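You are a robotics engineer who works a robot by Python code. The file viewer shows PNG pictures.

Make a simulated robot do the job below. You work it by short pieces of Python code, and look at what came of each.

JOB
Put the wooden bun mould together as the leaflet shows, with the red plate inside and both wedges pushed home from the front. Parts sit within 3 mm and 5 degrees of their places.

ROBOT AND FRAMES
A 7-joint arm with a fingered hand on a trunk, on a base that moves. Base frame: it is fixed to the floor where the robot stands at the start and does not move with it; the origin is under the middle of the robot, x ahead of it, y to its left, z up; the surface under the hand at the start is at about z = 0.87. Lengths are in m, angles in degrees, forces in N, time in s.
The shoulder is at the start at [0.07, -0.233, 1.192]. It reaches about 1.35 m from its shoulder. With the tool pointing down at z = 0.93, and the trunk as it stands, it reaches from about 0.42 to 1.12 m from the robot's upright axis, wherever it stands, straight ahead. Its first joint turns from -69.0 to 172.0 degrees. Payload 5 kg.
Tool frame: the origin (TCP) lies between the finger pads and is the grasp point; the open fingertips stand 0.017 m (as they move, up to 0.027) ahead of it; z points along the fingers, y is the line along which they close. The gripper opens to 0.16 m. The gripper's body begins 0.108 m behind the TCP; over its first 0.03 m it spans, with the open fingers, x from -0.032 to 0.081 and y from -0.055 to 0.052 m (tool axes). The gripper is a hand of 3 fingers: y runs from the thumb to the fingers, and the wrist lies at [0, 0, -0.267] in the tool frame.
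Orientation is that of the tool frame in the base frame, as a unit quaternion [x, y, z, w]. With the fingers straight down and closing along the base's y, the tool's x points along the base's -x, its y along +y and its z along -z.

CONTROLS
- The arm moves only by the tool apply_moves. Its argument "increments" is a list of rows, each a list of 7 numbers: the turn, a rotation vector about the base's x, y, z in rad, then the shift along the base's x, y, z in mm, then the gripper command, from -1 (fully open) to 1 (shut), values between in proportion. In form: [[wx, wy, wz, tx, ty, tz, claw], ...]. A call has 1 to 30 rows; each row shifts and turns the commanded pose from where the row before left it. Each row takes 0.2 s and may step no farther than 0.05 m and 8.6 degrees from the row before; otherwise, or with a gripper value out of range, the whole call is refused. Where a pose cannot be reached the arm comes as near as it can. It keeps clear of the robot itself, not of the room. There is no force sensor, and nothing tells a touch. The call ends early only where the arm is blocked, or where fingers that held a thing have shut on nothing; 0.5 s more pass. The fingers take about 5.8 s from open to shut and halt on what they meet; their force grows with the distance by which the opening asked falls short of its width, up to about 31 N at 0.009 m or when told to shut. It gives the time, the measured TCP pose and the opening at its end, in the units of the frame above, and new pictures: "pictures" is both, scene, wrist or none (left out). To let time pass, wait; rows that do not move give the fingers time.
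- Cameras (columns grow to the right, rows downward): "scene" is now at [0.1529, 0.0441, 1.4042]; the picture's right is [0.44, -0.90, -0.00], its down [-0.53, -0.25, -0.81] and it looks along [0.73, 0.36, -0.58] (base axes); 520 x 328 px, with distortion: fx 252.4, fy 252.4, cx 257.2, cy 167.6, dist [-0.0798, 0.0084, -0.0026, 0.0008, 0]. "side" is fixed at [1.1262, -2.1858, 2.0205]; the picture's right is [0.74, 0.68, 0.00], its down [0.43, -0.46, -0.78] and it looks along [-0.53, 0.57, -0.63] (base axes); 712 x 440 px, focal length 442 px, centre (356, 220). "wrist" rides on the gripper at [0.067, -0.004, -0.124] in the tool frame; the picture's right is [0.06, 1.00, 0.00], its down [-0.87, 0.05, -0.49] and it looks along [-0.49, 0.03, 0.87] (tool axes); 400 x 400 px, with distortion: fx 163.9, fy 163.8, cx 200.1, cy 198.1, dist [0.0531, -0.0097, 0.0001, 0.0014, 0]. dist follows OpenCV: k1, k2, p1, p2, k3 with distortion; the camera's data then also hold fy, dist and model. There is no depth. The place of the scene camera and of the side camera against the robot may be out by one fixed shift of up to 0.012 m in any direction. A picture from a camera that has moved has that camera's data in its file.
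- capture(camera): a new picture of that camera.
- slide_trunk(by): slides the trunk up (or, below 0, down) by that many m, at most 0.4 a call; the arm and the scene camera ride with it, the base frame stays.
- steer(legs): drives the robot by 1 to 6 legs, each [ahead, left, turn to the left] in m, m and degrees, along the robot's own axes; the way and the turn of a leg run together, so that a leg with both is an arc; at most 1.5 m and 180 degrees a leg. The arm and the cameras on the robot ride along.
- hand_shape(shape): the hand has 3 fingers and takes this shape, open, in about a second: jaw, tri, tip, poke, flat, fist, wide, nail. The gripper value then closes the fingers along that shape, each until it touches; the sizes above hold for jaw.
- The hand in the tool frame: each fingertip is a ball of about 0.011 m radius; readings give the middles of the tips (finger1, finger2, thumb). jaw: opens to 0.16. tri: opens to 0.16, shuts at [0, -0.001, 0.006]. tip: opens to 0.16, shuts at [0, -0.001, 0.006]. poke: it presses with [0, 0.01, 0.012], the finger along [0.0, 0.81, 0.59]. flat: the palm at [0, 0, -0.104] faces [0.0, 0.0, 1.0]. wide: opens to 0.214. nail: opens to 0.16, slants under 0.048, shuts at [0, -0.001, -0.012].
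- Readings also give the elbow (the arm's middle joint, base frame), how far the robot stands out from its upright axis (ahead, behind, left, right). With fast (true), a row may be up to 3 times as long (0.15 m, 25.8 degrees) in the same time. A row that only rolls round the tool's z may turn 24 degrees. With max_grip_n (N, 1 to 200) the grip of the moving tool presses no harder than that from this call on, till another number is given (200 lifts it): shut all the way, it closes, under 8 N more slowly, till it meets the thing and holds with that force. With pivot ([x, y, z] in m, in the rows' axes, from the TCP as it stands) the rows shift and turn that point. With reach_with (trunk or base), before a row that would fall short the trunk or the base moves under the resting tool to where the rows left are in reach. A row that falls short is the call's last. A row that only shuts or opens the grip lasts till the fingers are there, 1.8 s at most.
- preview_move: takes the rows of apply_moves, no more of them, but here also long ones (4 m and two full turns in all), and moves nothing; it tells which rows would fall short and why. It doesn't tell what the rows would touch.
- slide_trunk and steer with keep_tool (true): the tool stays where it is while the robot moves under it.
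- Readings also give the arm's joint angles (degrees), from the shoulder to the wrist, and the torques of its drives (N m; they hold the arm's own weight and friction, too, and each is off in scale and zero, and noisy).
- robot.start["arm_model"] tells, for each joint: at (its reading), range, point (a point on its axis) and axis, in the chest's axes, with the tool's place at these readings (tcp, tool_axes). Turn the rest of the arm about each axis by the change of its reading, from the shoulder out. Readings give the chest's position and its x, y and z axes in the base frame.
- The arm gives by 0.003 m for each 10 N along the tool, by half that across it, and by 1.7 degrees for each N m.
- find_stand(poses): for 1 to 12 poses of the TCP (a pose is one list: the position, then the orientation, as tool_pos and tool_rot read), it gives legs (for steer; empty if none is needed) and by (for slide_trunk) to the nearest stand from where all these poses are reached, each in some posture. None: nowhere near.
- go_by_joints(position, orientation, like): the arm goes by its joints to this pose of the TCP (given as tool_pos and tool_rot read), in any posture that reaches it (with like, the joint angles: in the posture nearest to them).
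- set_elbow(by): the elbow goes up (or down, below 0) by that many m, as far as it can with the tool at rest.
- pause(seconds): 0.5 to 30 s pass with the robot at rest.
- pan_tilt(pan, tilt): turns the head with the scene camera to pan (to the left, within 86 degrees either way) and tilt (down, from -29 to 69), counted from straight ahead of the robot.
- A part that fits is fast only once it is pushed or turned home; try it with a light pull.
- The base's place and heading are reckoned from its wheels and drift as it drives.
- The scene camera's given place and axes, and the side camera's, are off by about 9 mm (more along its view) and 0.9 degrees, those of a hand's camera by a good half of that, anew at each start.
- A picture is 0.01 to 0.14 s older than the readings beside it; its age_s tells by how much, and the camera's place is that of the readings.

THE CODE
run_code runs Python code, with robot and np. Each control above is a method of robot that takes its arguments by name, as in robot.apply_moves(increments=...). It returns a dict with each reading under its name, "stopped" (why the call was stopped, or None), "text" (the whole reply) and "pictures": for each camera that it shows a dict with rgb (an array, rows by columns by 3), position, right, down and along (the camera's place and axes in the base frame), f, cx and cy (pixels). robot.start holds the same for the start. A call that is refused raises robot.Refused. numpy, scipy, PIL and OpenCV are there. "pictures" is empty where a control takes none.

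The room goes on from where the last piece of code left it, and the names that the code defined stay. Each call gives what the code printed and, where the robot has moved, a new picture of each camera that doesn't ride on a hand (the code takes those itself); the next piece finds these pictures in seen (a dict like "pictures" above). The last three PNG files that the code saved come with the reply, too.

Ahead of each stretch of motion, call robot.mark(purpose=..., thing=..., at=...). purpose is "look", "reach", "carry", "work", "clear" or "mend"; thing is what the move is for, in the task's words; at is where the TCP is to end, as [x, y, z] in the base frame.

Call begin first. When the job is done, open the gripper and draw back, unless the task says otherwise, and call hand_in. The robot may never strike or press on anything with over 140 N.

Request:
begin()

```text
The code runs in /workdir/runs/start0.
clock: 0.0
tool_pos: [0.5838, 0.0681, 1.1943]
tool_rot: [0.0, 1.0, 0.001, -0.001]
width: 0.1599
shape: jaw
fingertips: [[0.0145, 0.0899, 0.0066], [-0.0152, 0.09, 0.0072], [0.0003, -0.0909, 0.0048]]
joint angles: [131.0, 16.5, -94.2, 109.5, -83.7, 39.3, 93.7]
joint torques: [32.99, 3.12, 16.87, -12.89, -0.04, 0.06, -0.09]
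elbow: [0.4888, -0.36, 1.5482]
trunk travel left (down, up): [-0.582, 0.358]
robot x, y, heading: [0.0006, -0.0001, 0.3]
stands out: [0.639, 0.28, 0.28, 0.43]
chest position: [0.004, -0.0036, 1.1916]
chest axes: [[1.0, 0.0, -0.004], [0.0, 1.0, 0.0021], [0.004, -0.0021, 1.0]]
head pan, tilt: [25.8, 35.4]
at 0 s; pictures: scene, side
```

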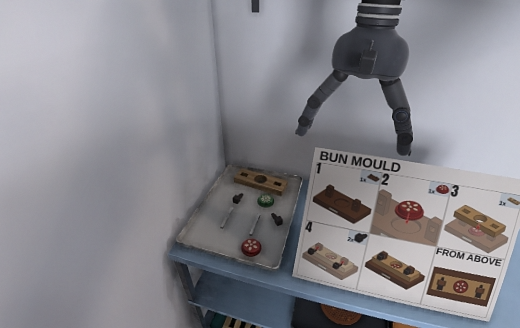

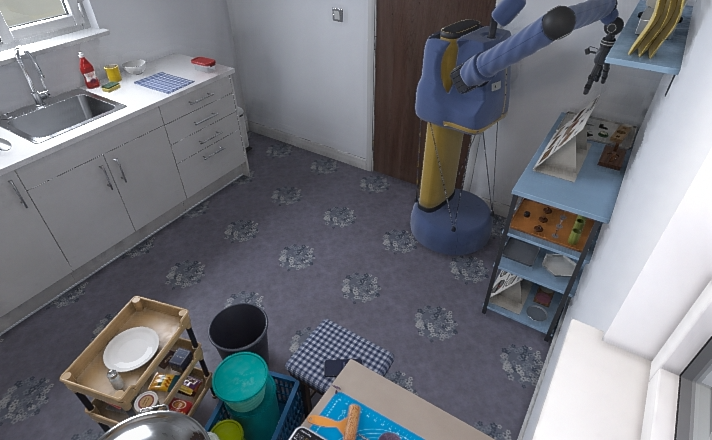

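```python
from PIL import Image
import cv2, json
print(robot.start.keys())
print(robot.start['text'])
print(robot.start['arm_model'])
def save(pic,name,crop=None,s=3):
    im=Image.fromarray(pic['rgb'] if isinstance(pic,dict) else pic)
    if crop: im=im.crop(crop)
    im=im.resize((int(im.width*s),int(im.height*s)),Image.BICUBIC); im.save(name)
P=robot.start['pictures']
for k,v in P.items(): print(k,{a:b for a,b in v.items() if a!='rgb'})
save(P['scene'],'a.png',(280,135,520,328),5)
save(P['scene'],'b.png',(160,150,320,290),7)
w=robot.capture(camera='wrist')
print(w.keys())
save(w['pictures']['wrist'],'c.png',None,2.5)
print({a:b for a,b in w['pictures']['wrist'].items() if a!='rgb'})
```

```text
dict_keys(['stopped', 'text', 'clock', 'tool_pos', 'tool_rot', 'width', 'shape', 'fingertips', 'joint angles', 'joint torques', 'elbow', 'trunk travel left (down, up)', 'robot x, y, heading', 'stands out', 'chest position', 'chest axes', 'head pan, tilt', 'pictures', 'arm_model'])
clock: 0.0
tool_pos: [0.5838, 0.0681, 1.1943]
tool_rot: [0.0, 1.0, 0.001, -0.001]
width: 0.1599
shape: jaw
fingertips: [[0.0145, 0.0899, 0.0066], [-0.0152, 0.09, 0.0072], [0.0003, -0.0909, 0.0048]]
joint angles: [131.0, 16.5, -94.2, 109.5, -83.7, 39.3, 93.7]
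joint torques: [32.99, 3.12, 16.87, -12.89, -0.04, 0.06, -0.09]
elbow: [0.4888, -0.36, 1.5482]
trunk travel left (down, up): [-0.582, 0.358]
robot x, y, heading: [0.0006, -0.0001, 0.3]
stands out: [0.639, 0.28, 0.28, 0.43]
chest position: [0.004, -0.0036, 1.1916]
chest axes: [[1.0, 0.0, -0.004], [0.0, 1.0, 0.0021], [0.004, -0.0021, 1.0]]
head pan, tilt: [25.8, 35.4]
{'at': [130.96, 16.51, -94.22, 109.46, -83.67, 39.32, 93.68], 'range': [[-66.0, 170.0], [-23.0, 147.0], [-147.0, 147.0], [2.0, 144.0], [-84.0, 84.0], [-115.0, 115.0], [-172.0, 172.0]], 'point': [[0.0652, -0.1427, 0.0011], [0.0652, -0.2307, 0.0013], [0.1868, -0.2783, 0.1078], [0.4803, -0.3535, 0.3611], [0.512, 0.0709, 0.3476], [0.5721, 0.0745, 0.2751], [0.5725, 0.0744, 0.2201]], 'axis': [[0.0, -1.0, 0.0021], [0.6585, -0.0016, -0.7526], [0.7215, -0.2829, 0.632], [-0.641, 0.0721, 0.7641], [0.7675, 0.0518, 0.639], [-0.0642, 0.9979, -0.0037], [0.0071, -0.0033, -1.0]], 'slides': [False, False, False, False, False, False, False], 'tcp': [0.574, 0.0737, 0.0084], 'tool_axes': [[-1.0, -0.0001, -0.0071], [-0.0001, 1.0, -0.0033], [0.0071, -0.0033, -1.0]]}
scene {'position': array([0.1529, 0.0441, 1.4042]), 'right': array([ 0.4353, -0.9003, -0.0037]), 'down': array([-0.5254, -0.2507, -0.8131]), 'along': array([ 0.7311,  0.3558, -0.5822]), 'f': 252.4, 'cx': 257.2, 'cy': 167.6, 'fy': 252.4, 'dist': array([-0.0798,  0.0084, -0.0026,  0.0008,  0.    ]), 'model': 'radial', 'age_s': 0.044}
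wrist {'position': array([0.5188, 0.0637, 1.32  ]), 'right': array([-0.0623,  0.9981,  0.0013]), 'down': array([0.869 , 0.0537, 0.4918]), 'along': array([ 0.4908,  0.0318, -0.8707]), 'f': 163.9, 'cx': 200.1, 'cy': 198.1, 'fy': 163.8, 'dist': array([ 0.0531, -0.0097,  0.0001,  0.0014,  0.    ]), 'model': 'radial', 'age_s': 0.042}
side {'position': array([ 1.1262, -2.1858,  2.0205]), 'right': array([0.7351, 0.6779, 0.    ]), 'down': array([ 0.4283, -0.4644, -0.7752]), 'along': array([-0.5255,  0.5699, -0.6317]), 'f': 442.5, 'cx': 356.0, 'cy': 220.0, 'age_s': 0.089}
dict_keys(['stopped', 'text', 'taken', 'pictures'])
{'position': array([0.5188, 0.0637, 1.32  ]), 'right': array([-0.0623,  0.9981,  0.0013]), 'down': array([0.869 , 0.0537, 0.4918]), 'along': array([ 0.4908,  0.0318, -0.8707]), 'f': 163.9, 'cx': 200.1, 'cy': 198.1, 'fy': 163.8, 'dist': array([ 0.0531, -0.0097,  0.0001,  0.0014,  0.    ]), 'model': 'radial', 'age_s': 0.042}
at 0 s; pictures: a.png, b.png, c.png
```

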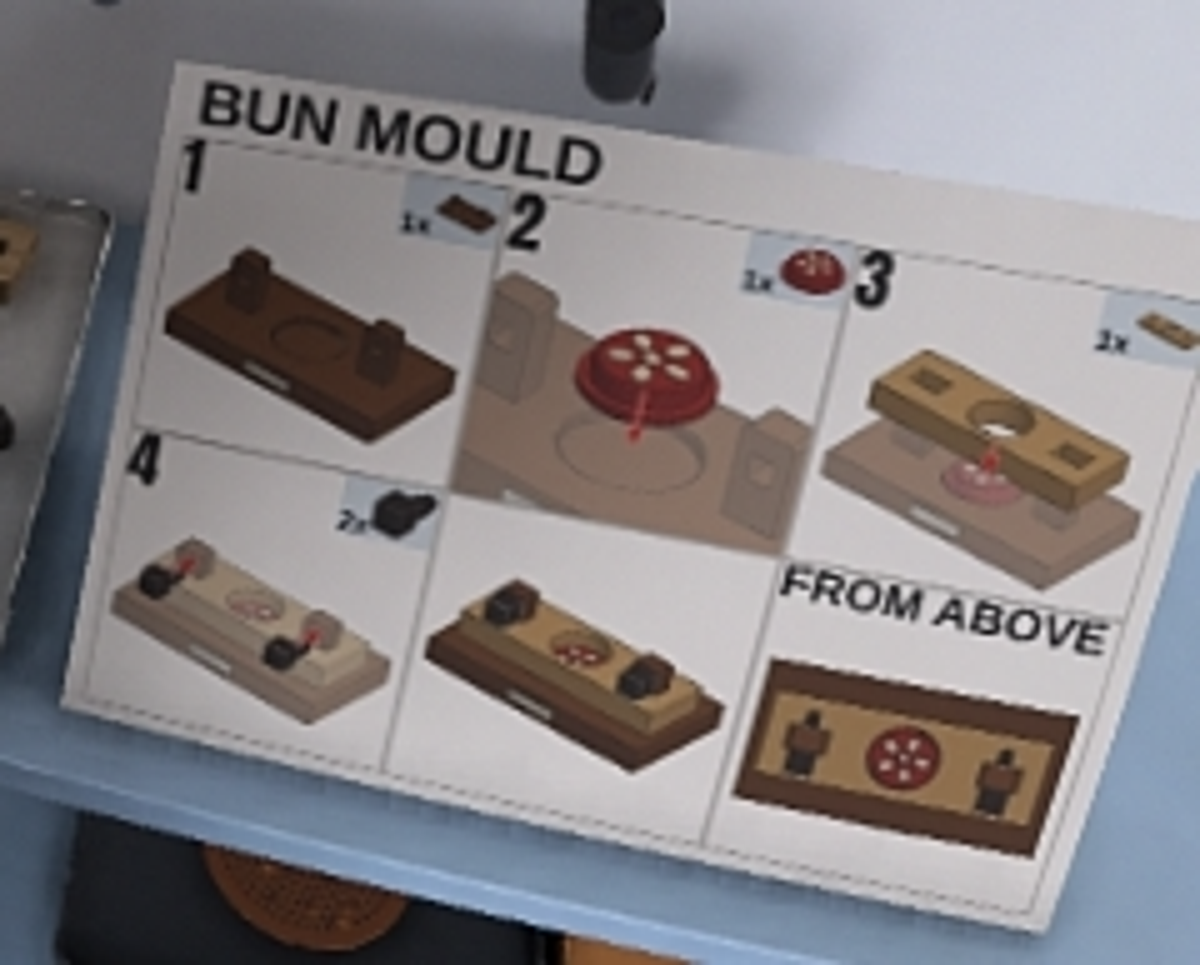

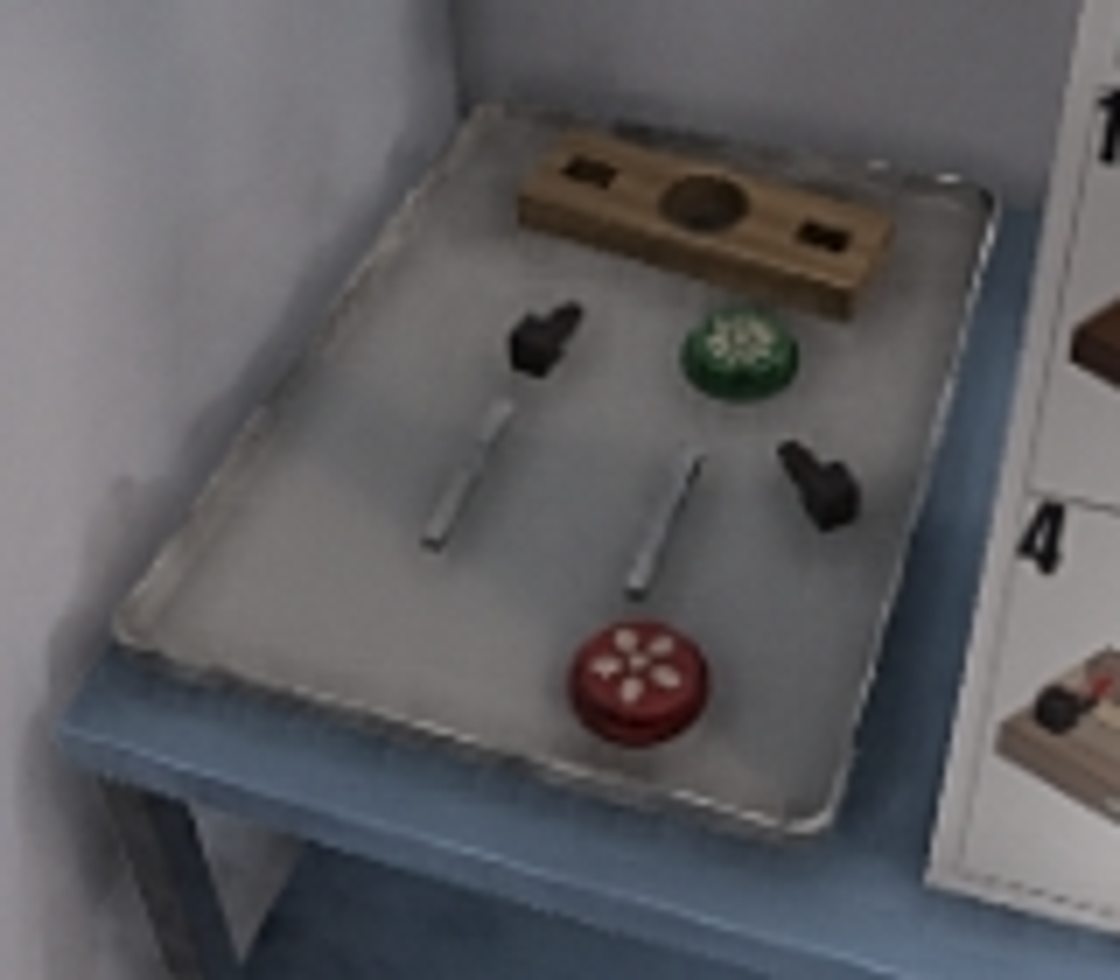

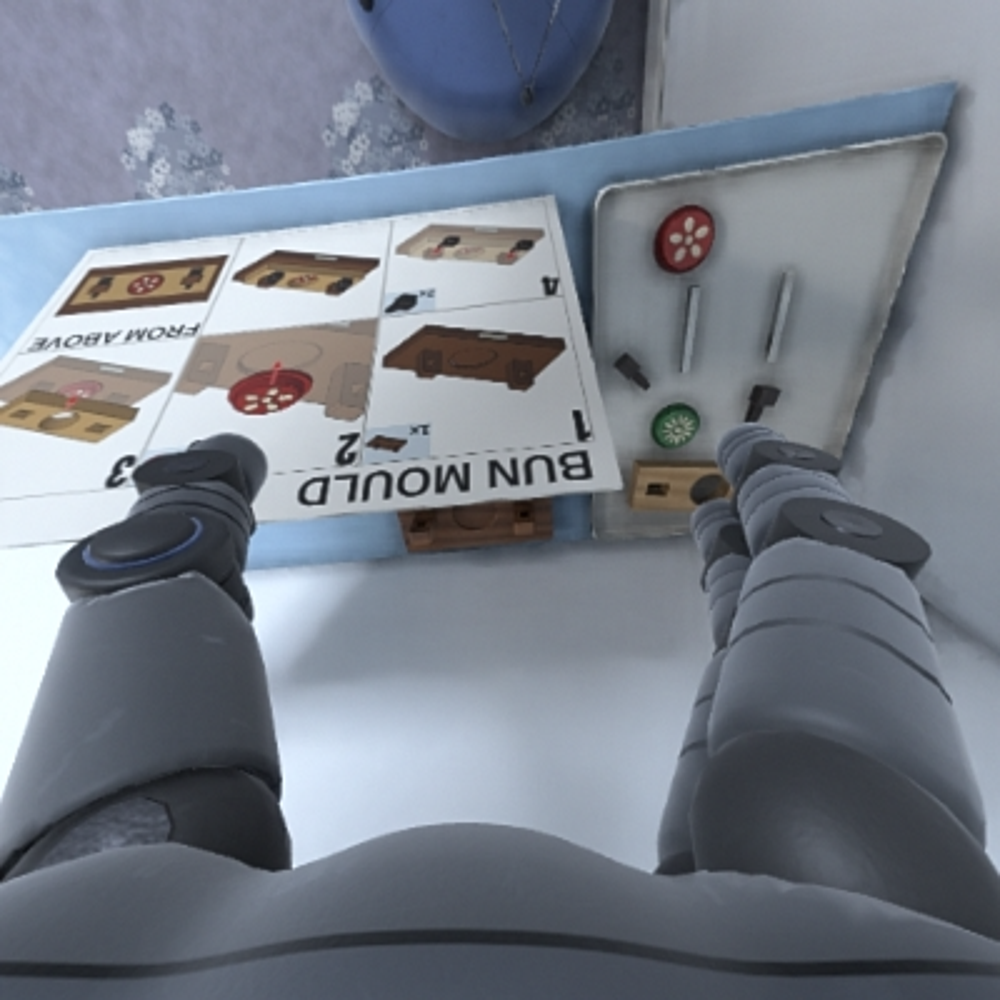

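```python
W0=w['pictures']['wrist']; S0=P['scene']; D0=P['side']
def K(p): return np.array([[p['f'],0,p['cx']],[0,p.get('fy',p['f']),p['cy']],[0,0,1.]])
def Rc(p):
    M=np.array([p['right'],p['down'],p['along']],float).T
    u,s,vt=np.linalg.svd(M); return u@vt
def ray(p,uv):
    d=np.array(p.get('dist',np.zeros(5)),float)
    n=cv2.undistortPointsIter(np.array([[uv]],float),K(p),d,None,None,(3,100,1e-10))[0,0]
    r=Rc(p)@np.array([n[0],n[1],1.]); return r/np.linalg.norm(r)
def onz(p,uv,z):
    r=ray(p,uv); o=np.array(p['position']); return o+r*(z-o[2])/r[2]
def proj(p,X):
    X=np.atleast_2d(np.array(X,float)); c=(X-np.array(p['position']))@Rc(p)
    return cv2.projectPoints(c,np.zeros(3),np.zeros(3),K(p),np.array(p.get('dist',np.zeros(5)),float))[0][:,0]
def tri(obs):
    A=np.zeros((3,3));b=np.zeros(3)
    for p,uv in obs:
        r=ray(p,uv);M=np.eye(3)-np.outer(r,r);A+=M;b+=M@np.array(p['position'])
    X=np.linalg.solve(A,b)
    return X,[np.round(proj(p,X)[0]-uv,1) for p,uv in obs]
np.set_printoptions(precision=4,suppress=True,linewidth=160)
def wc(x,y,s=2.5,o=(0,0)): return ((x+.5)/s-.5+o[0],(y+.5)/s-.5+o[1])
sb=lambda x,y: wc(x,y,7,(160,150)); sa=lambda x,y: wc(x,y,5,(280,135))
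for n,a,b in [('red',sb(638,663),wc(689,238)),('green',sb(742,338),wc(677,428)),('leaf TL',sa(178,62),wc(621,491)),('leaf BL',sa(62,706),wc(554,196)),('wedgeR',sb(832,495),wc(624,364)),('wedgeL',sb(537,345),wc(765,395)),('hole R',sb(824,236),wc(657,490)),('tray FR',sb(828,826),wc(598,192)),('tray FL',sb(116,632),wc(944,135)),('shelfcorner',sb(58,728),wc(955,83))]:
    print(n,tri([(S0,a),(W0,b)]))
for uv in [(405,552),(552,540),(400,512),(551,498),(420,535),(525,530)]:
    print(uv,onz(W0,wc(*uv),0.89))
print('wall',onz(W0,wc(300,565),0.87),onz(W0,wc(570,545),0.87))
save(D0,'a.png',(500,0,700,240),5)
save(W0,'b.png',(140,170,320,240),7)
```

```text
red (array([0.4937, 0.2265, 0.896 ]), [array([0.7, 0.5]), array([1.1, 0.1])])
green (array([0.6625, 0.264 , 0.8959]), [array([0.3, 0.2]), array([0.4, 0.1])])
leaf TL (array([0.6199, 0.1341, 1.1284]), [array([0., 0.]), array([0., 0.])])
leaf BL (array([0.4687, 0.109 , 0.8773]), [array([1. , 0.4]), array([1.1, 0. ])])
wedgeR (array([0.6004, 0.1962, 0.8909]), [array([0.8, 0.5]), array([1. , 0.1])])
wedgeL (array([0.6232, 0.3424, 0.8941]), [array([0., 0.]), array([0.1, 0. ])])
hole R (array([0.7358, 0.258 , 0.901 ]), [array([-0.1, -0.1]), array([-0.1, -0. ])])
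tray FR (array([0.4658, 0.1435, 0.8915]), [array([0.8, 0.4]), array([1., 0.])])
tray FL (array([0.4219, 0.3984, 0.8967]), [array([0.8, 0.9]), array([ 2., -0.])])
shelfcorner (array([0.3886, 0.4015, 0.8797]), [array([0.8, 0.8]), array([ 1.9, -0.1])])
(405, 552) [ 0.8525 -0.0401  0.89  ]
(552, 540) [0.8218 0.1486 0.89  ]
(400, 512) [ 0.7914 -0.0431  0.89  ]
(551, 498) [0.7602 0.1398 0.89  ]
(420, 535) [ 0.8244 -0.0198  0.89  ]
(525, 530) [0.8086 0.1127 0.89  ]
wall [ 0.8983 -0.1891  0.87  ] [0.8425 0.1777 0.87  ]
at 0 s; pictures: a.png, b.png
```

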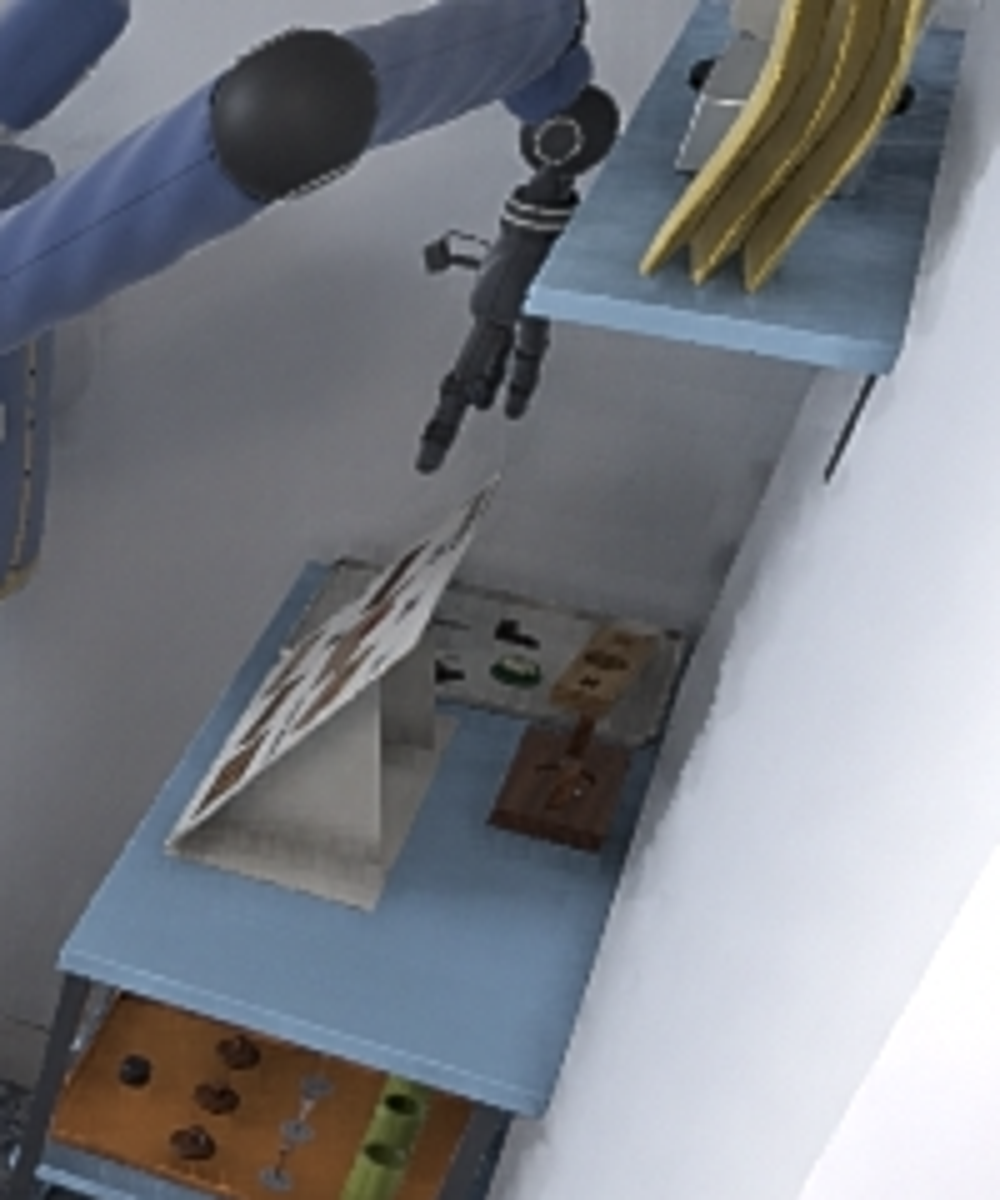

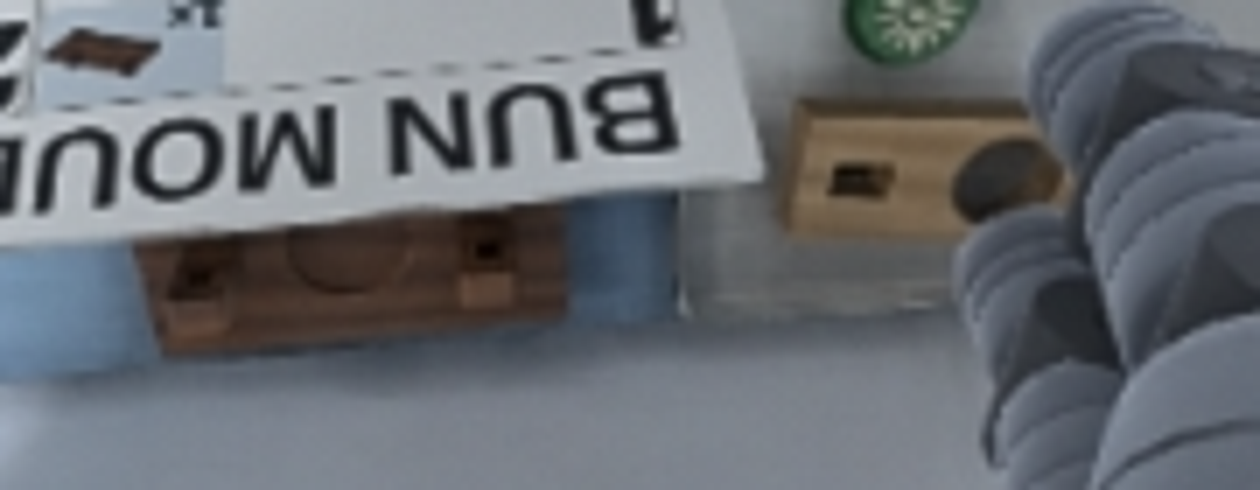

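```python
sd=lambda x,y: wc(x,y,5,(500,0))
for n,uv in [('shelf FR',sd(60,952)),('shelf BR',sd(543,1100)),('shelf FL',sd(311,563)),('stand FR',sd(167,850)),('stand BR',sd(373,909)),('stand BL',sd(458,716)),('base FR bottom',sd(488,826)),('base BR bottom',sd(599,851))]:
    print(n,onz(D0,uv,0.87))
a=onz(W0,wc(0,215),.87);b=onz(W0,wc(955,83),.87);print(a,b,np.degrees(np.arctan2(*(b-a)[:2])))
a=onz(W0,wc(250,569),.87);b=onz(W0,wc(590,541),.87);print(a,b,np.degrees(np.arctan2(*(b-a)[:2])))
a=onz(W0,wc(0,547),1.128);b=onz(W0,wc(621,491),1.128);print(a,b,np.degrees(np.arctan2(*(b-a)[:2])))
print(tri([(S0,sa(178,62)),(W0,wc(621,491)),(D0,sd(498,478))]))
th=np.radians(9);U=np.array([np.cos(th),np.sin(th),0]);V=np.array([-np.sin(th),np.cos(th),0])
def onpl(p,uv,n,d):
    r=ray(p,uv); o=np.array(p['position']); return o+r*(d-o@n)/(r@n)
for d in [0.86,0.88]:
    X=onpl(D0,sd(897,348),U,d);Xb=onpl(D0,sd(893,374),U,d);print(X,Xb)
    for uv in [sd(527,290),sd(703,0)]:
        Y=onz(D0,uv,X[2]);print(Y,Y@U,Y@V)
    Y=onpl(D0,sd(829,478),U,d);print('bracket',Y,Y@V)
    Y=onpl(S0,(255,12),U,d);print('bracket L',Y,Y@V)
    Y=onpl(D0,sd(965,32),U,d);print('far end?',Y,Y@V)
    Y=onpl(S0,(220,100),U,d);print('corner',Y,Y@V)
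save(D0,'a.png',(400,0,712,200),4)
save(S0,'b.png',None,2.5)
```

```text
shelf FR [ 0.5381 -0.5176  0.87  ]
shelf BR [ 0.9313 -0.4415  0.87  ]
shelf FL [0.3782 0.4077 0.87  ]
stand FR [ 0.5329 -0.2932  0.87  ]
stand BR [ 0.7175 -0.2591  0.87  ]
stand BL [0.6407 0.1576 0.87  ]
base FR bottom [ 0.7429 -0.0411  0.87  ]
base BR bottom [ 0.8374 -0.0148  0.87  ]
[ 0.5188 -0.3734  0.87  ] [0.386  0.4055 0.87  ] -9.675541946262154
[ 0.9087 -0.2572  0.87  ] [0.8343 0.2034 0.87  ] -9.184426234899892
[ 0.676  -0.2015  1.128 ] [0.62   0.1342 1.128 ] -9.454786142144117
(array([0.6096, 0.1302, 1.134 ]), [array([0.9, 0.4]), array([-0.2, -5.1]), array([ 1.6, -0.6])])
[ 0.9183 -0.3005  1.4539] [ 0.9327 -0.3914  1.4649]
[ 0.6872 -0.3553  1.4539] 0.6231768653783694 -0.45839695272755965
[0.511  0.6669 1.4539] 0.6090346835624263 0.5787420464783607
bracket [ 0.9031 -0.2046  1.3239] -0.34332272004450465
bracket L [0.8122 0.3694 1.3621] 0.23784266483388236
far end? [0.6645 1.3019 1.3369] 1.1819093787359258
corner [0.7938 0.4859 1.1165] 0.35570113630358974
[0.8719 0.1204 1.3275] [0.8895 0.0091 1.3408]
[0.5892 0.0533 1.3275] 0.5903144668049115 -0.03949695864700532
[0.3737 1.3037 1.3275] 0.5730155424982184 1.2291466832100424
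bracket [0.8533 0.2377 1.1684] 0.10126353126486931
bracket L [0.831  0.3787 1.3609] 0.24405857444555515
far end? [0.5615 2.0804 1.1843] 1.9669498143528426
corner [0.812  0.4984 1.1083] 0.36527443685528554
at 0 s; pictures: a.png, b.png
```

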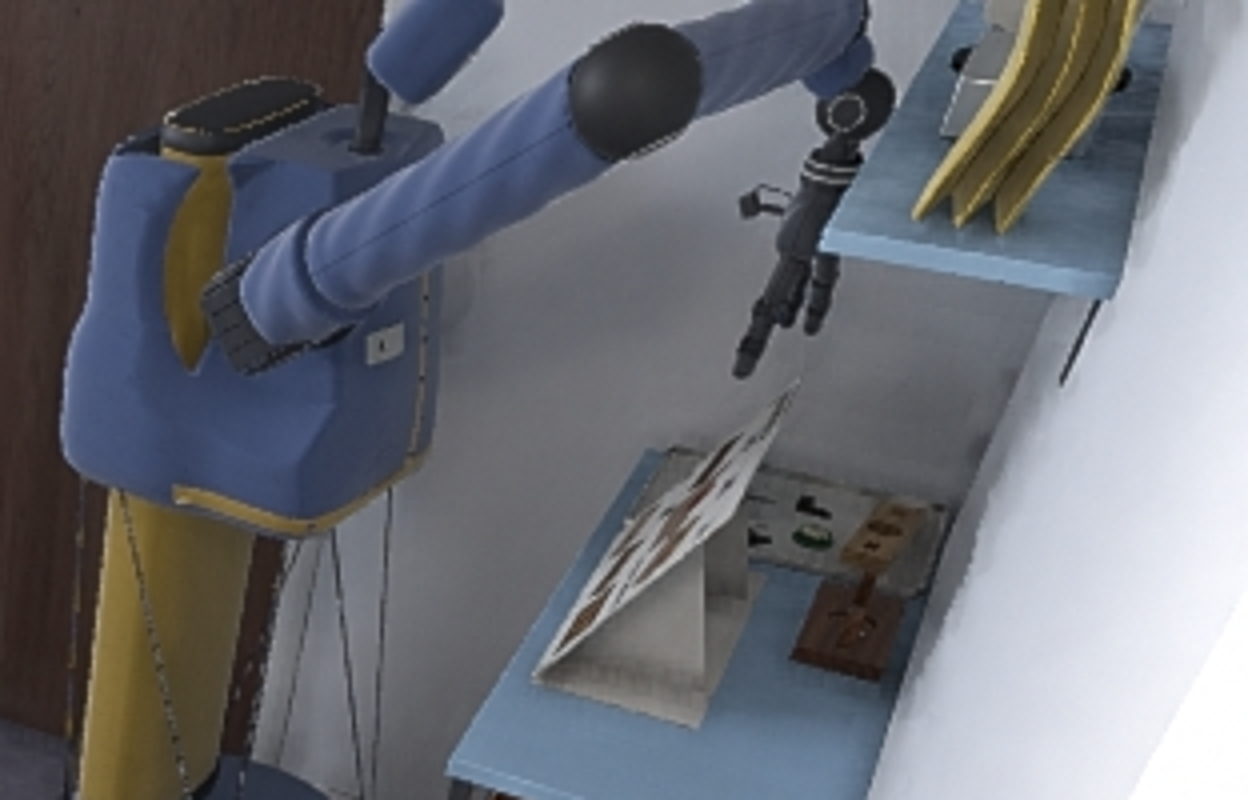

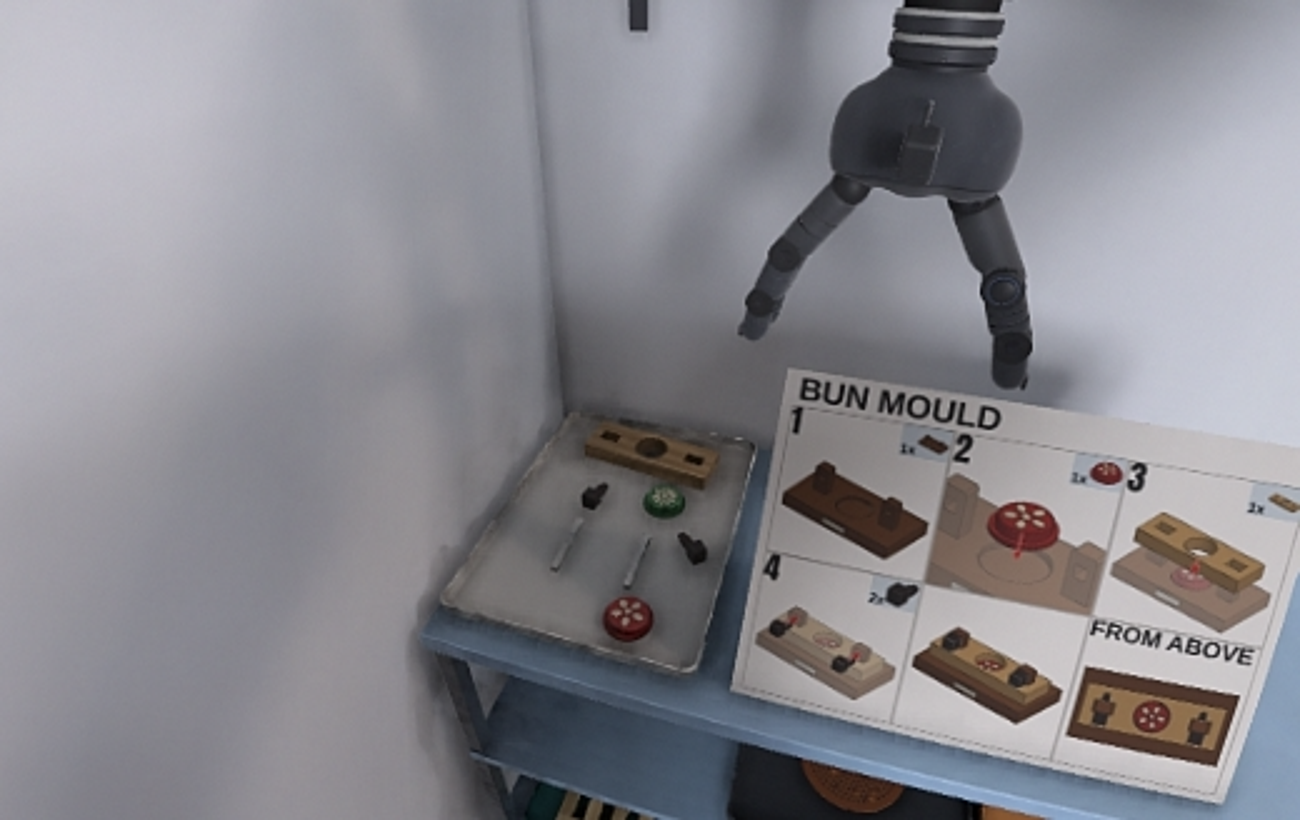

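```python
robot.mark(purpose="look",thing="wall shelf above the bun mould",at=[0.584,0.068,1.194])
r=robot.pan_tilt(pan=10,tilt=22)
print(r['text'])
S1=r['pictures']['scene'];print({a:b for a,b in S1.items() if a!='rgb'})
save(S1,'a.png',None,2.5)
```

```text
clock: 1.2
tool_pos: [0.5833, 0.0682, 1.1943]
tool_rot: [0.0, 1.0, 0.001, -0.001]
width: 0.1599
shape: jaw
fingertips: [[0.0145, 0.0899, 0.0066], [-0.0152, 0.09, 0.0072], [0.0003, -0.0909, 0.0048]]
joint angles: [130.9, 16.5, -94.2, 109.5, -83.6, 39.4, 93.7]
joint torques: [33.81, 2.15, 17.54, -12.53, 0.18, -0.09, -0.27]
elbow: [0.4888, -0.36, 1.5482]
trunk travel left (down, up): [-0.582, 0.358]
robot x, y, heading: [0.0006, -0.0001, 0.3]
stands out: [0.639, 0.28, 0.28, 0.43]
chest position: [0.004, -0.0036, 1.1916]
chest axes: [[1.0, 0.0, -0.004], [0.0, 1.0, 0.0021], [0.004, -0.0021, 1.0]]
head pan, tilt: [10.0, 22.1]
{'position': array([0.1698, 0.0171, 1.4304]), 'right': array([ 0.1743, -0.9847, -0.0028]), 'down': array([-0.3736, -0.0635, -0.9254]), 'along': array([ 0.9111,  0.1623, -0.3789]), 'f': 252.4, 'cx': 257.2, 'cy': 167.6, 'fy': 252.4, 'dist': array([-0.0798,  0.0084, -0.0026,  0.0008,  0.    ]), 'model': 'radial', 'age_s': 0.028}
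at 1 s; pictures: scene, side, a.png
```

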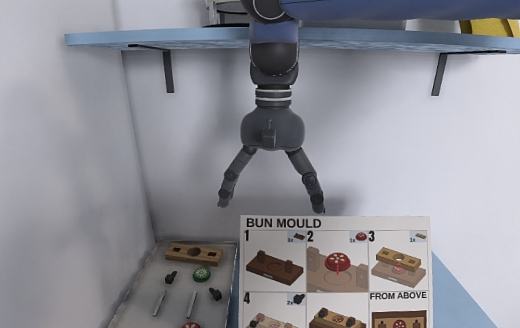

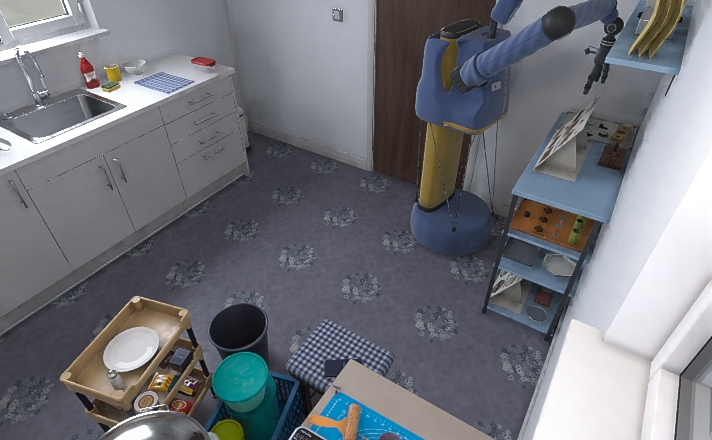

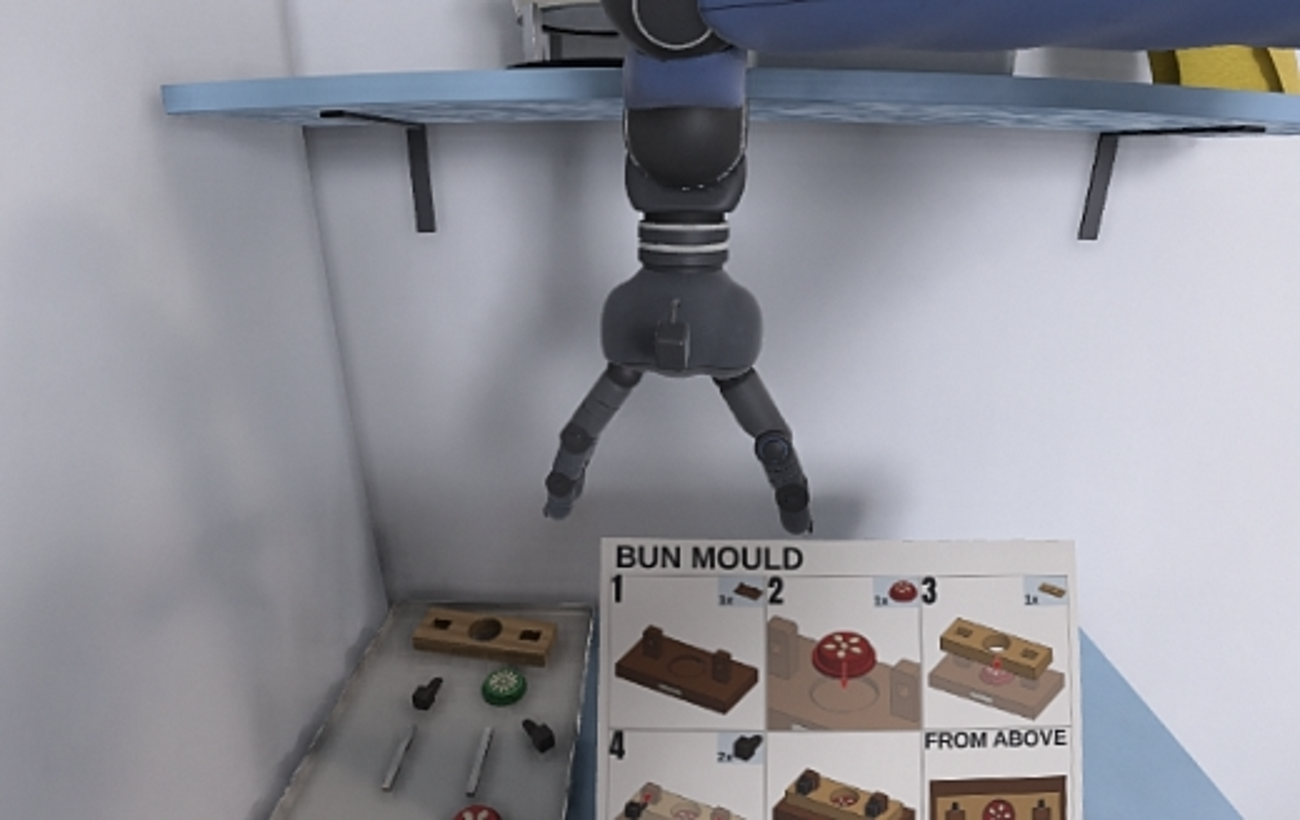

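```python
th=np.radians(9.4);U=np.array([np.cos(th),np.sin(th),0]);V=np.array([-np.sin(th),np.cos(th),0]);Z=np.array([0,0,1.])
T=np.array([U,V,Z]).T
uvz=lambda X: np.array(X)@T
xyz=lambda q: T@np.array(q,float)
for uv in [(304,127),(1108,136),(425,232),(1087,239),(388,600)]:
    print(uv,uvz(onpl(S1,wc(*uv),U,0.857)))
z=onpl(S1,wc(304,127),U,0.857)[2]
print('front',uvz(onz(S1,wc(164,114),z)), uvz(onpl(S1,wc(164,114),V,0.35)),uvz(onpl(S1,wc(163,87),V,0.35)))
print('leaf TR',uvz(onz(S1,wc(1074,541),1.128)),'TL',uvz(onz(S1,wc(601,537),1.128)))
for n,X in dict(red=[0.4937,0.2265,0.896],green=[0.6625,0.264,0.8959],BL=[0.4687,0.109,0.8773],wR=[0.6004,0.1962,0.89],wL=[0.6232,0.3424,0.894],hole=[0.7358,0.258,0.901],standBL=[0.6407,0.1576,0.87],standBR=[0.7175,-0.2591,0.87],b1=[0.8525,-0.0401,.89],b2=[0.8218,0.1486,.89],b3=[0.7429,-0.0411,.87],b4=[0.8374,-0.0148,.87],tcp=[0.5833,0.0682,1.1943],elbow=[0.4888,-0.36,1.5482]).items(): print(n,uvz(X))
def rect(p,O,ex,ey,wd,ht,res):
    xs=np.arange(0,wd,res);ys=np.arange(0,ht,res)
    G=O+xs[None,:,None]*ex+ys[:,None,None]*ey
    c=(G.reshape(-1,3)-np.array(p['position']))@Rc(p)
    x=c[:,0]/c[:,2];y=c[:,1]/c[:,2];k=np.array(p.get('dist',np.zeros(5)));r2=x*x+y*y
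    f=1+k[0]*r2+k[1]*r2*r2
    xd=x*f+2*k[2]*x*y+k[3]*(r2+2*x*x);yd=y*f+k[2]*(r2+2*y*y)+2*k[3]*x*y
    mx=(xd*p['f']+p['cx']).reshape(len(ys),len(xs)).astype(np.float32);my=(yd*p.get('fy',p['f'])+p['cy']).reshape(len(ys),len(xs)).astype(np.float32)
    return cv2.remap(p['rgb'],mx,my,cv2.INTER_CUBIC)
TL=np.array([0.6199,0.1341,1.1284]);BL=np.array([0.4687,0.109,0.8773]);ey=(BL-TL)/np.linalg.norm(BL-TL)
save(rect(S0,TL,-V,ey,0.42,0.30,0.0003),'a.png',None,1)
save(rect(W0,TL,-V,ey,0.42,0.30,0.0003),'b.png',None,1)
```

```text
(304, 127) [0.857  0.3464 1.473 ]
(1108, 136) [ 0.857  -0.4839  1.4662]
(425, 232) [0.857  0.2306 1.365 ]
(1087, 239) [ 0.857  -0.485   1.3613]
(388, 600) [0.857  0.35   0.8803]
front [0.6397 0.3381 1.473 ] [0.6557 0.35   1.4744] [0.6607 0.35   1.4933]
leaf TR [ 0.6267 -0.3834  1.128 ] TL [0.6385 0.0325 1.128 ]
red [0.5241 0.1428 0.896 ]
green [0.6967 0.1523 0.8959]
BL [0.4802 0.031  0.8773]
wR [0.6244 0.0955 0.89  ]
wL [0.6708 0.236  0.894 ]
hole [0.7681 0.1344 0.901 ]
standBL [0.6578 0.0508 0.87  ]
standBR [ 0.6655 -0.3728  0.87  ]
b1 [ 0.8345 -0.1788  0.89  ]
b2 [0.835  0.0124 0.89  ]
b3 [ 0.7262 -0.1619  0.87  ]
b4 [ 0.8237 -0.1514  0.87  ]
tcp [ 0.5866 -0.028   1.1943]
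elbow [ 0.4234 -0.435   1.5482]
at 1 s; pictures: a.png, b.png
```

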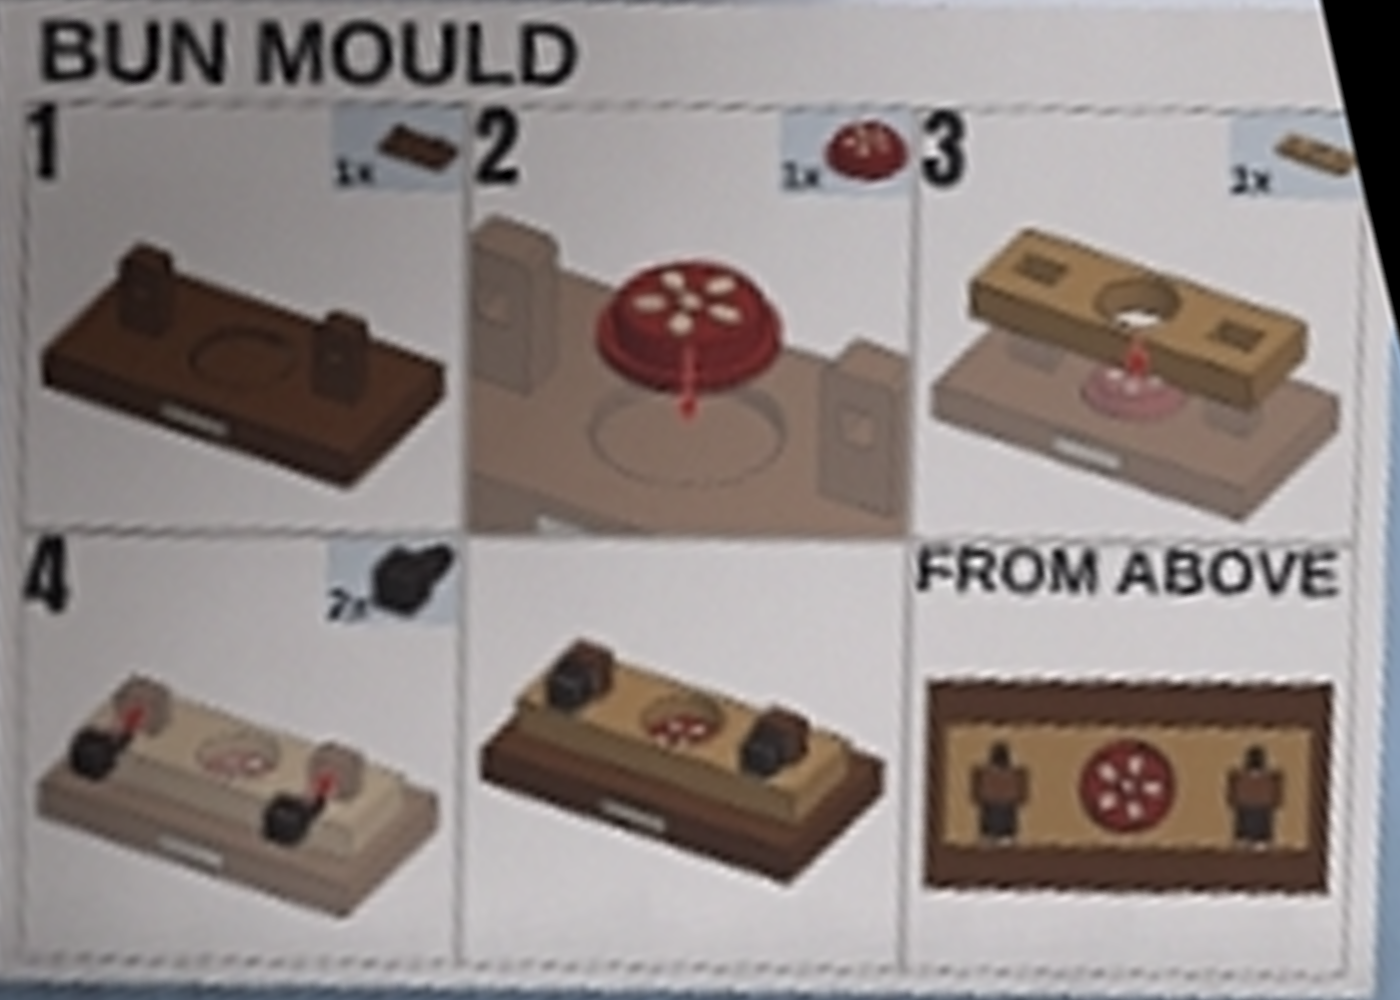

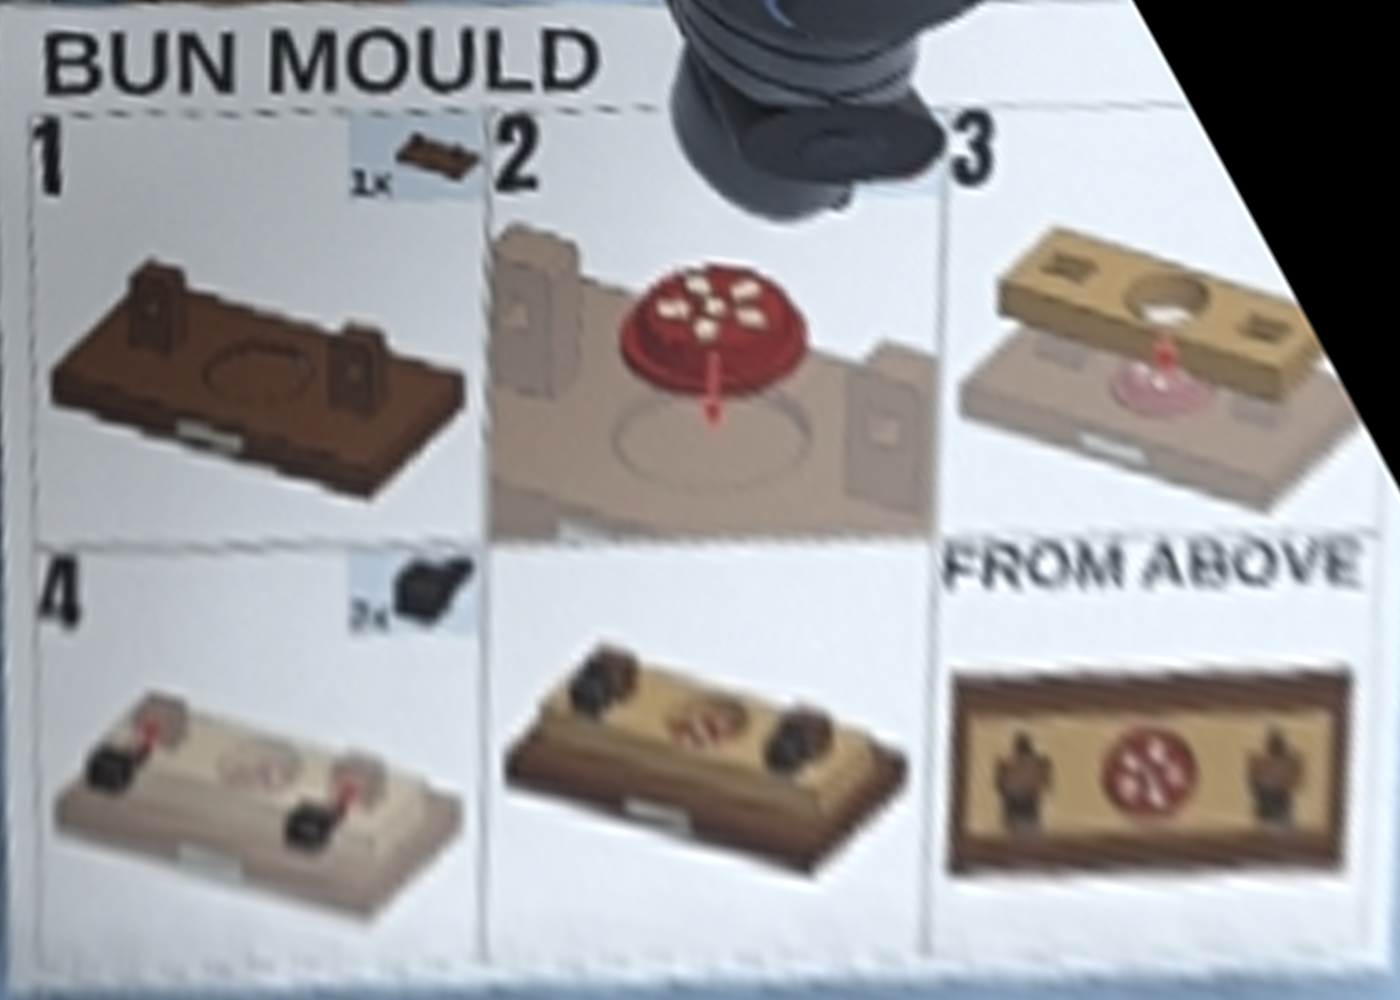

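```python
from scipy.spatial.transform import Rotation as Ro
last=r
R0=Ro.from_quat([0,1,0,0])
def ori(yaw=0,pitch=0,roll=0):
    # yaw about z measured from the shelf axes; pitch>0: fingers lean toward the wall
    return Ro.from_rotvec(Z*(th+np.radians(yaw)))*Ro.from_rotvec([0,-np.radians(pitch),0])*Ro.from_rotvec([np.radians(roll),0,0])*R0
cmd={'p':np.array(last['tool_pos']),'R':Ro.from_quat(last['tool_rot']),'g':-1.}
def longrows(wps):
    p=cmd['p'];R=cmd['R'];rows=[]
    for q,Rn,g in wps:
        pn=xyz(q);rows.append([*(Rn*R.inv()).as_rotvec(),*((pn-p)*1000),g]);p=pn;R=Rn
    return [[float(x) for x in r] for r in rows]
wps=[((0.53,0.16,1.17),ori(),0),((0.524,0.143,1.0),ori(),0),((0.524,0.143,0.895),ori(),0),((0.56,0.16,1.0),ori(),0),((0.77,0.15,1.0),ori(),0),((0.785,-0.083,1.0),ori(),0),((0.785,-0.083,0.91),ori(),0)]
for i in [2,3,5,6,7]:
    o=robot.preview_move(increments=longrows(wps[:i]));print(o)
```

```text
{'stopped': None, 'text': 'every row is in reach\nfingertips at the last pose, as now bent (base frame): [[0.463, 0.314, 0.994], [0.493, 0.319, 0.994], [0.508, 0.137, 0.996]]', 'every row is in reach': '', 'fingertips at the last pose, as now bent (base frame)': [[0.463, 0.314, 0.994], [0.493, 0.319, 0.994], [0.508, 0.137, 0.996]], 'pictures': {}}
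{'stopped': None, 'text': 'every row is in reach\nfingertips at the last pose, as now bent (base frame): [[0.463, 0.314, 0.889], [0.493, 0.319, 0.889], [0.508, 0.137, 0.891]]', 'every row is in reach': '', 'fingertips at the last pose, as now bent (base frame)': [[0.463, 0.314, 0.889], [0.493, 0.319, 0.889], [0.508, 0.137, 0.891]], 'pictures': {}}
{'stopped': None, 'text': 'every row is in reach\nfingertips at the last pose, as now bent (base frame): [[0.705, 0.362, 0.994], [0.734, 0.366, 0.994], [0.749, 0.184, 0.996]]', 'every row is in reach': '', 'fingertips at the last pose, as now bent (base frame)': [[0.705, 0.362, 0.994], [0.734, 0.366, 0.994], [0.749, 0.184, 0.996]], 'pictures': {}}
{'stopped': None, 'text': 'every row is in reach\nfingertips at the last pose, as now bent (base frame): [[0.758, 0.134, 0.994], [0.787, 0.139, 0.994], [0.802, -0.043, 0.996]]', 'every row is in reach': '', 'fingertips at the last pose, as now bent (base frame)': [[0.758, 0.134, 0.994], [0.787, 0.139, 0.994], [0.802, -0.043, 0.996]], 'pictures': {}}
{'stopped': None, 'text': 'every row is in reach\nfingertips at the last pose, as now bent (base frame): [[0.758, 0.134, 0.904], [0.787, 0.139, 0.904], [0.802, -0.043, 0.906]]', 'every row is in reach': '', 'fingertips at the last pose, as now bent (base frame)': [[0.758, 0.134, 0.904], [0.787, 0.139, 0.904], [0.802, -0.043, 0.906]], 'pictures': {}}
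at 1 s; pictures: scene, side
```

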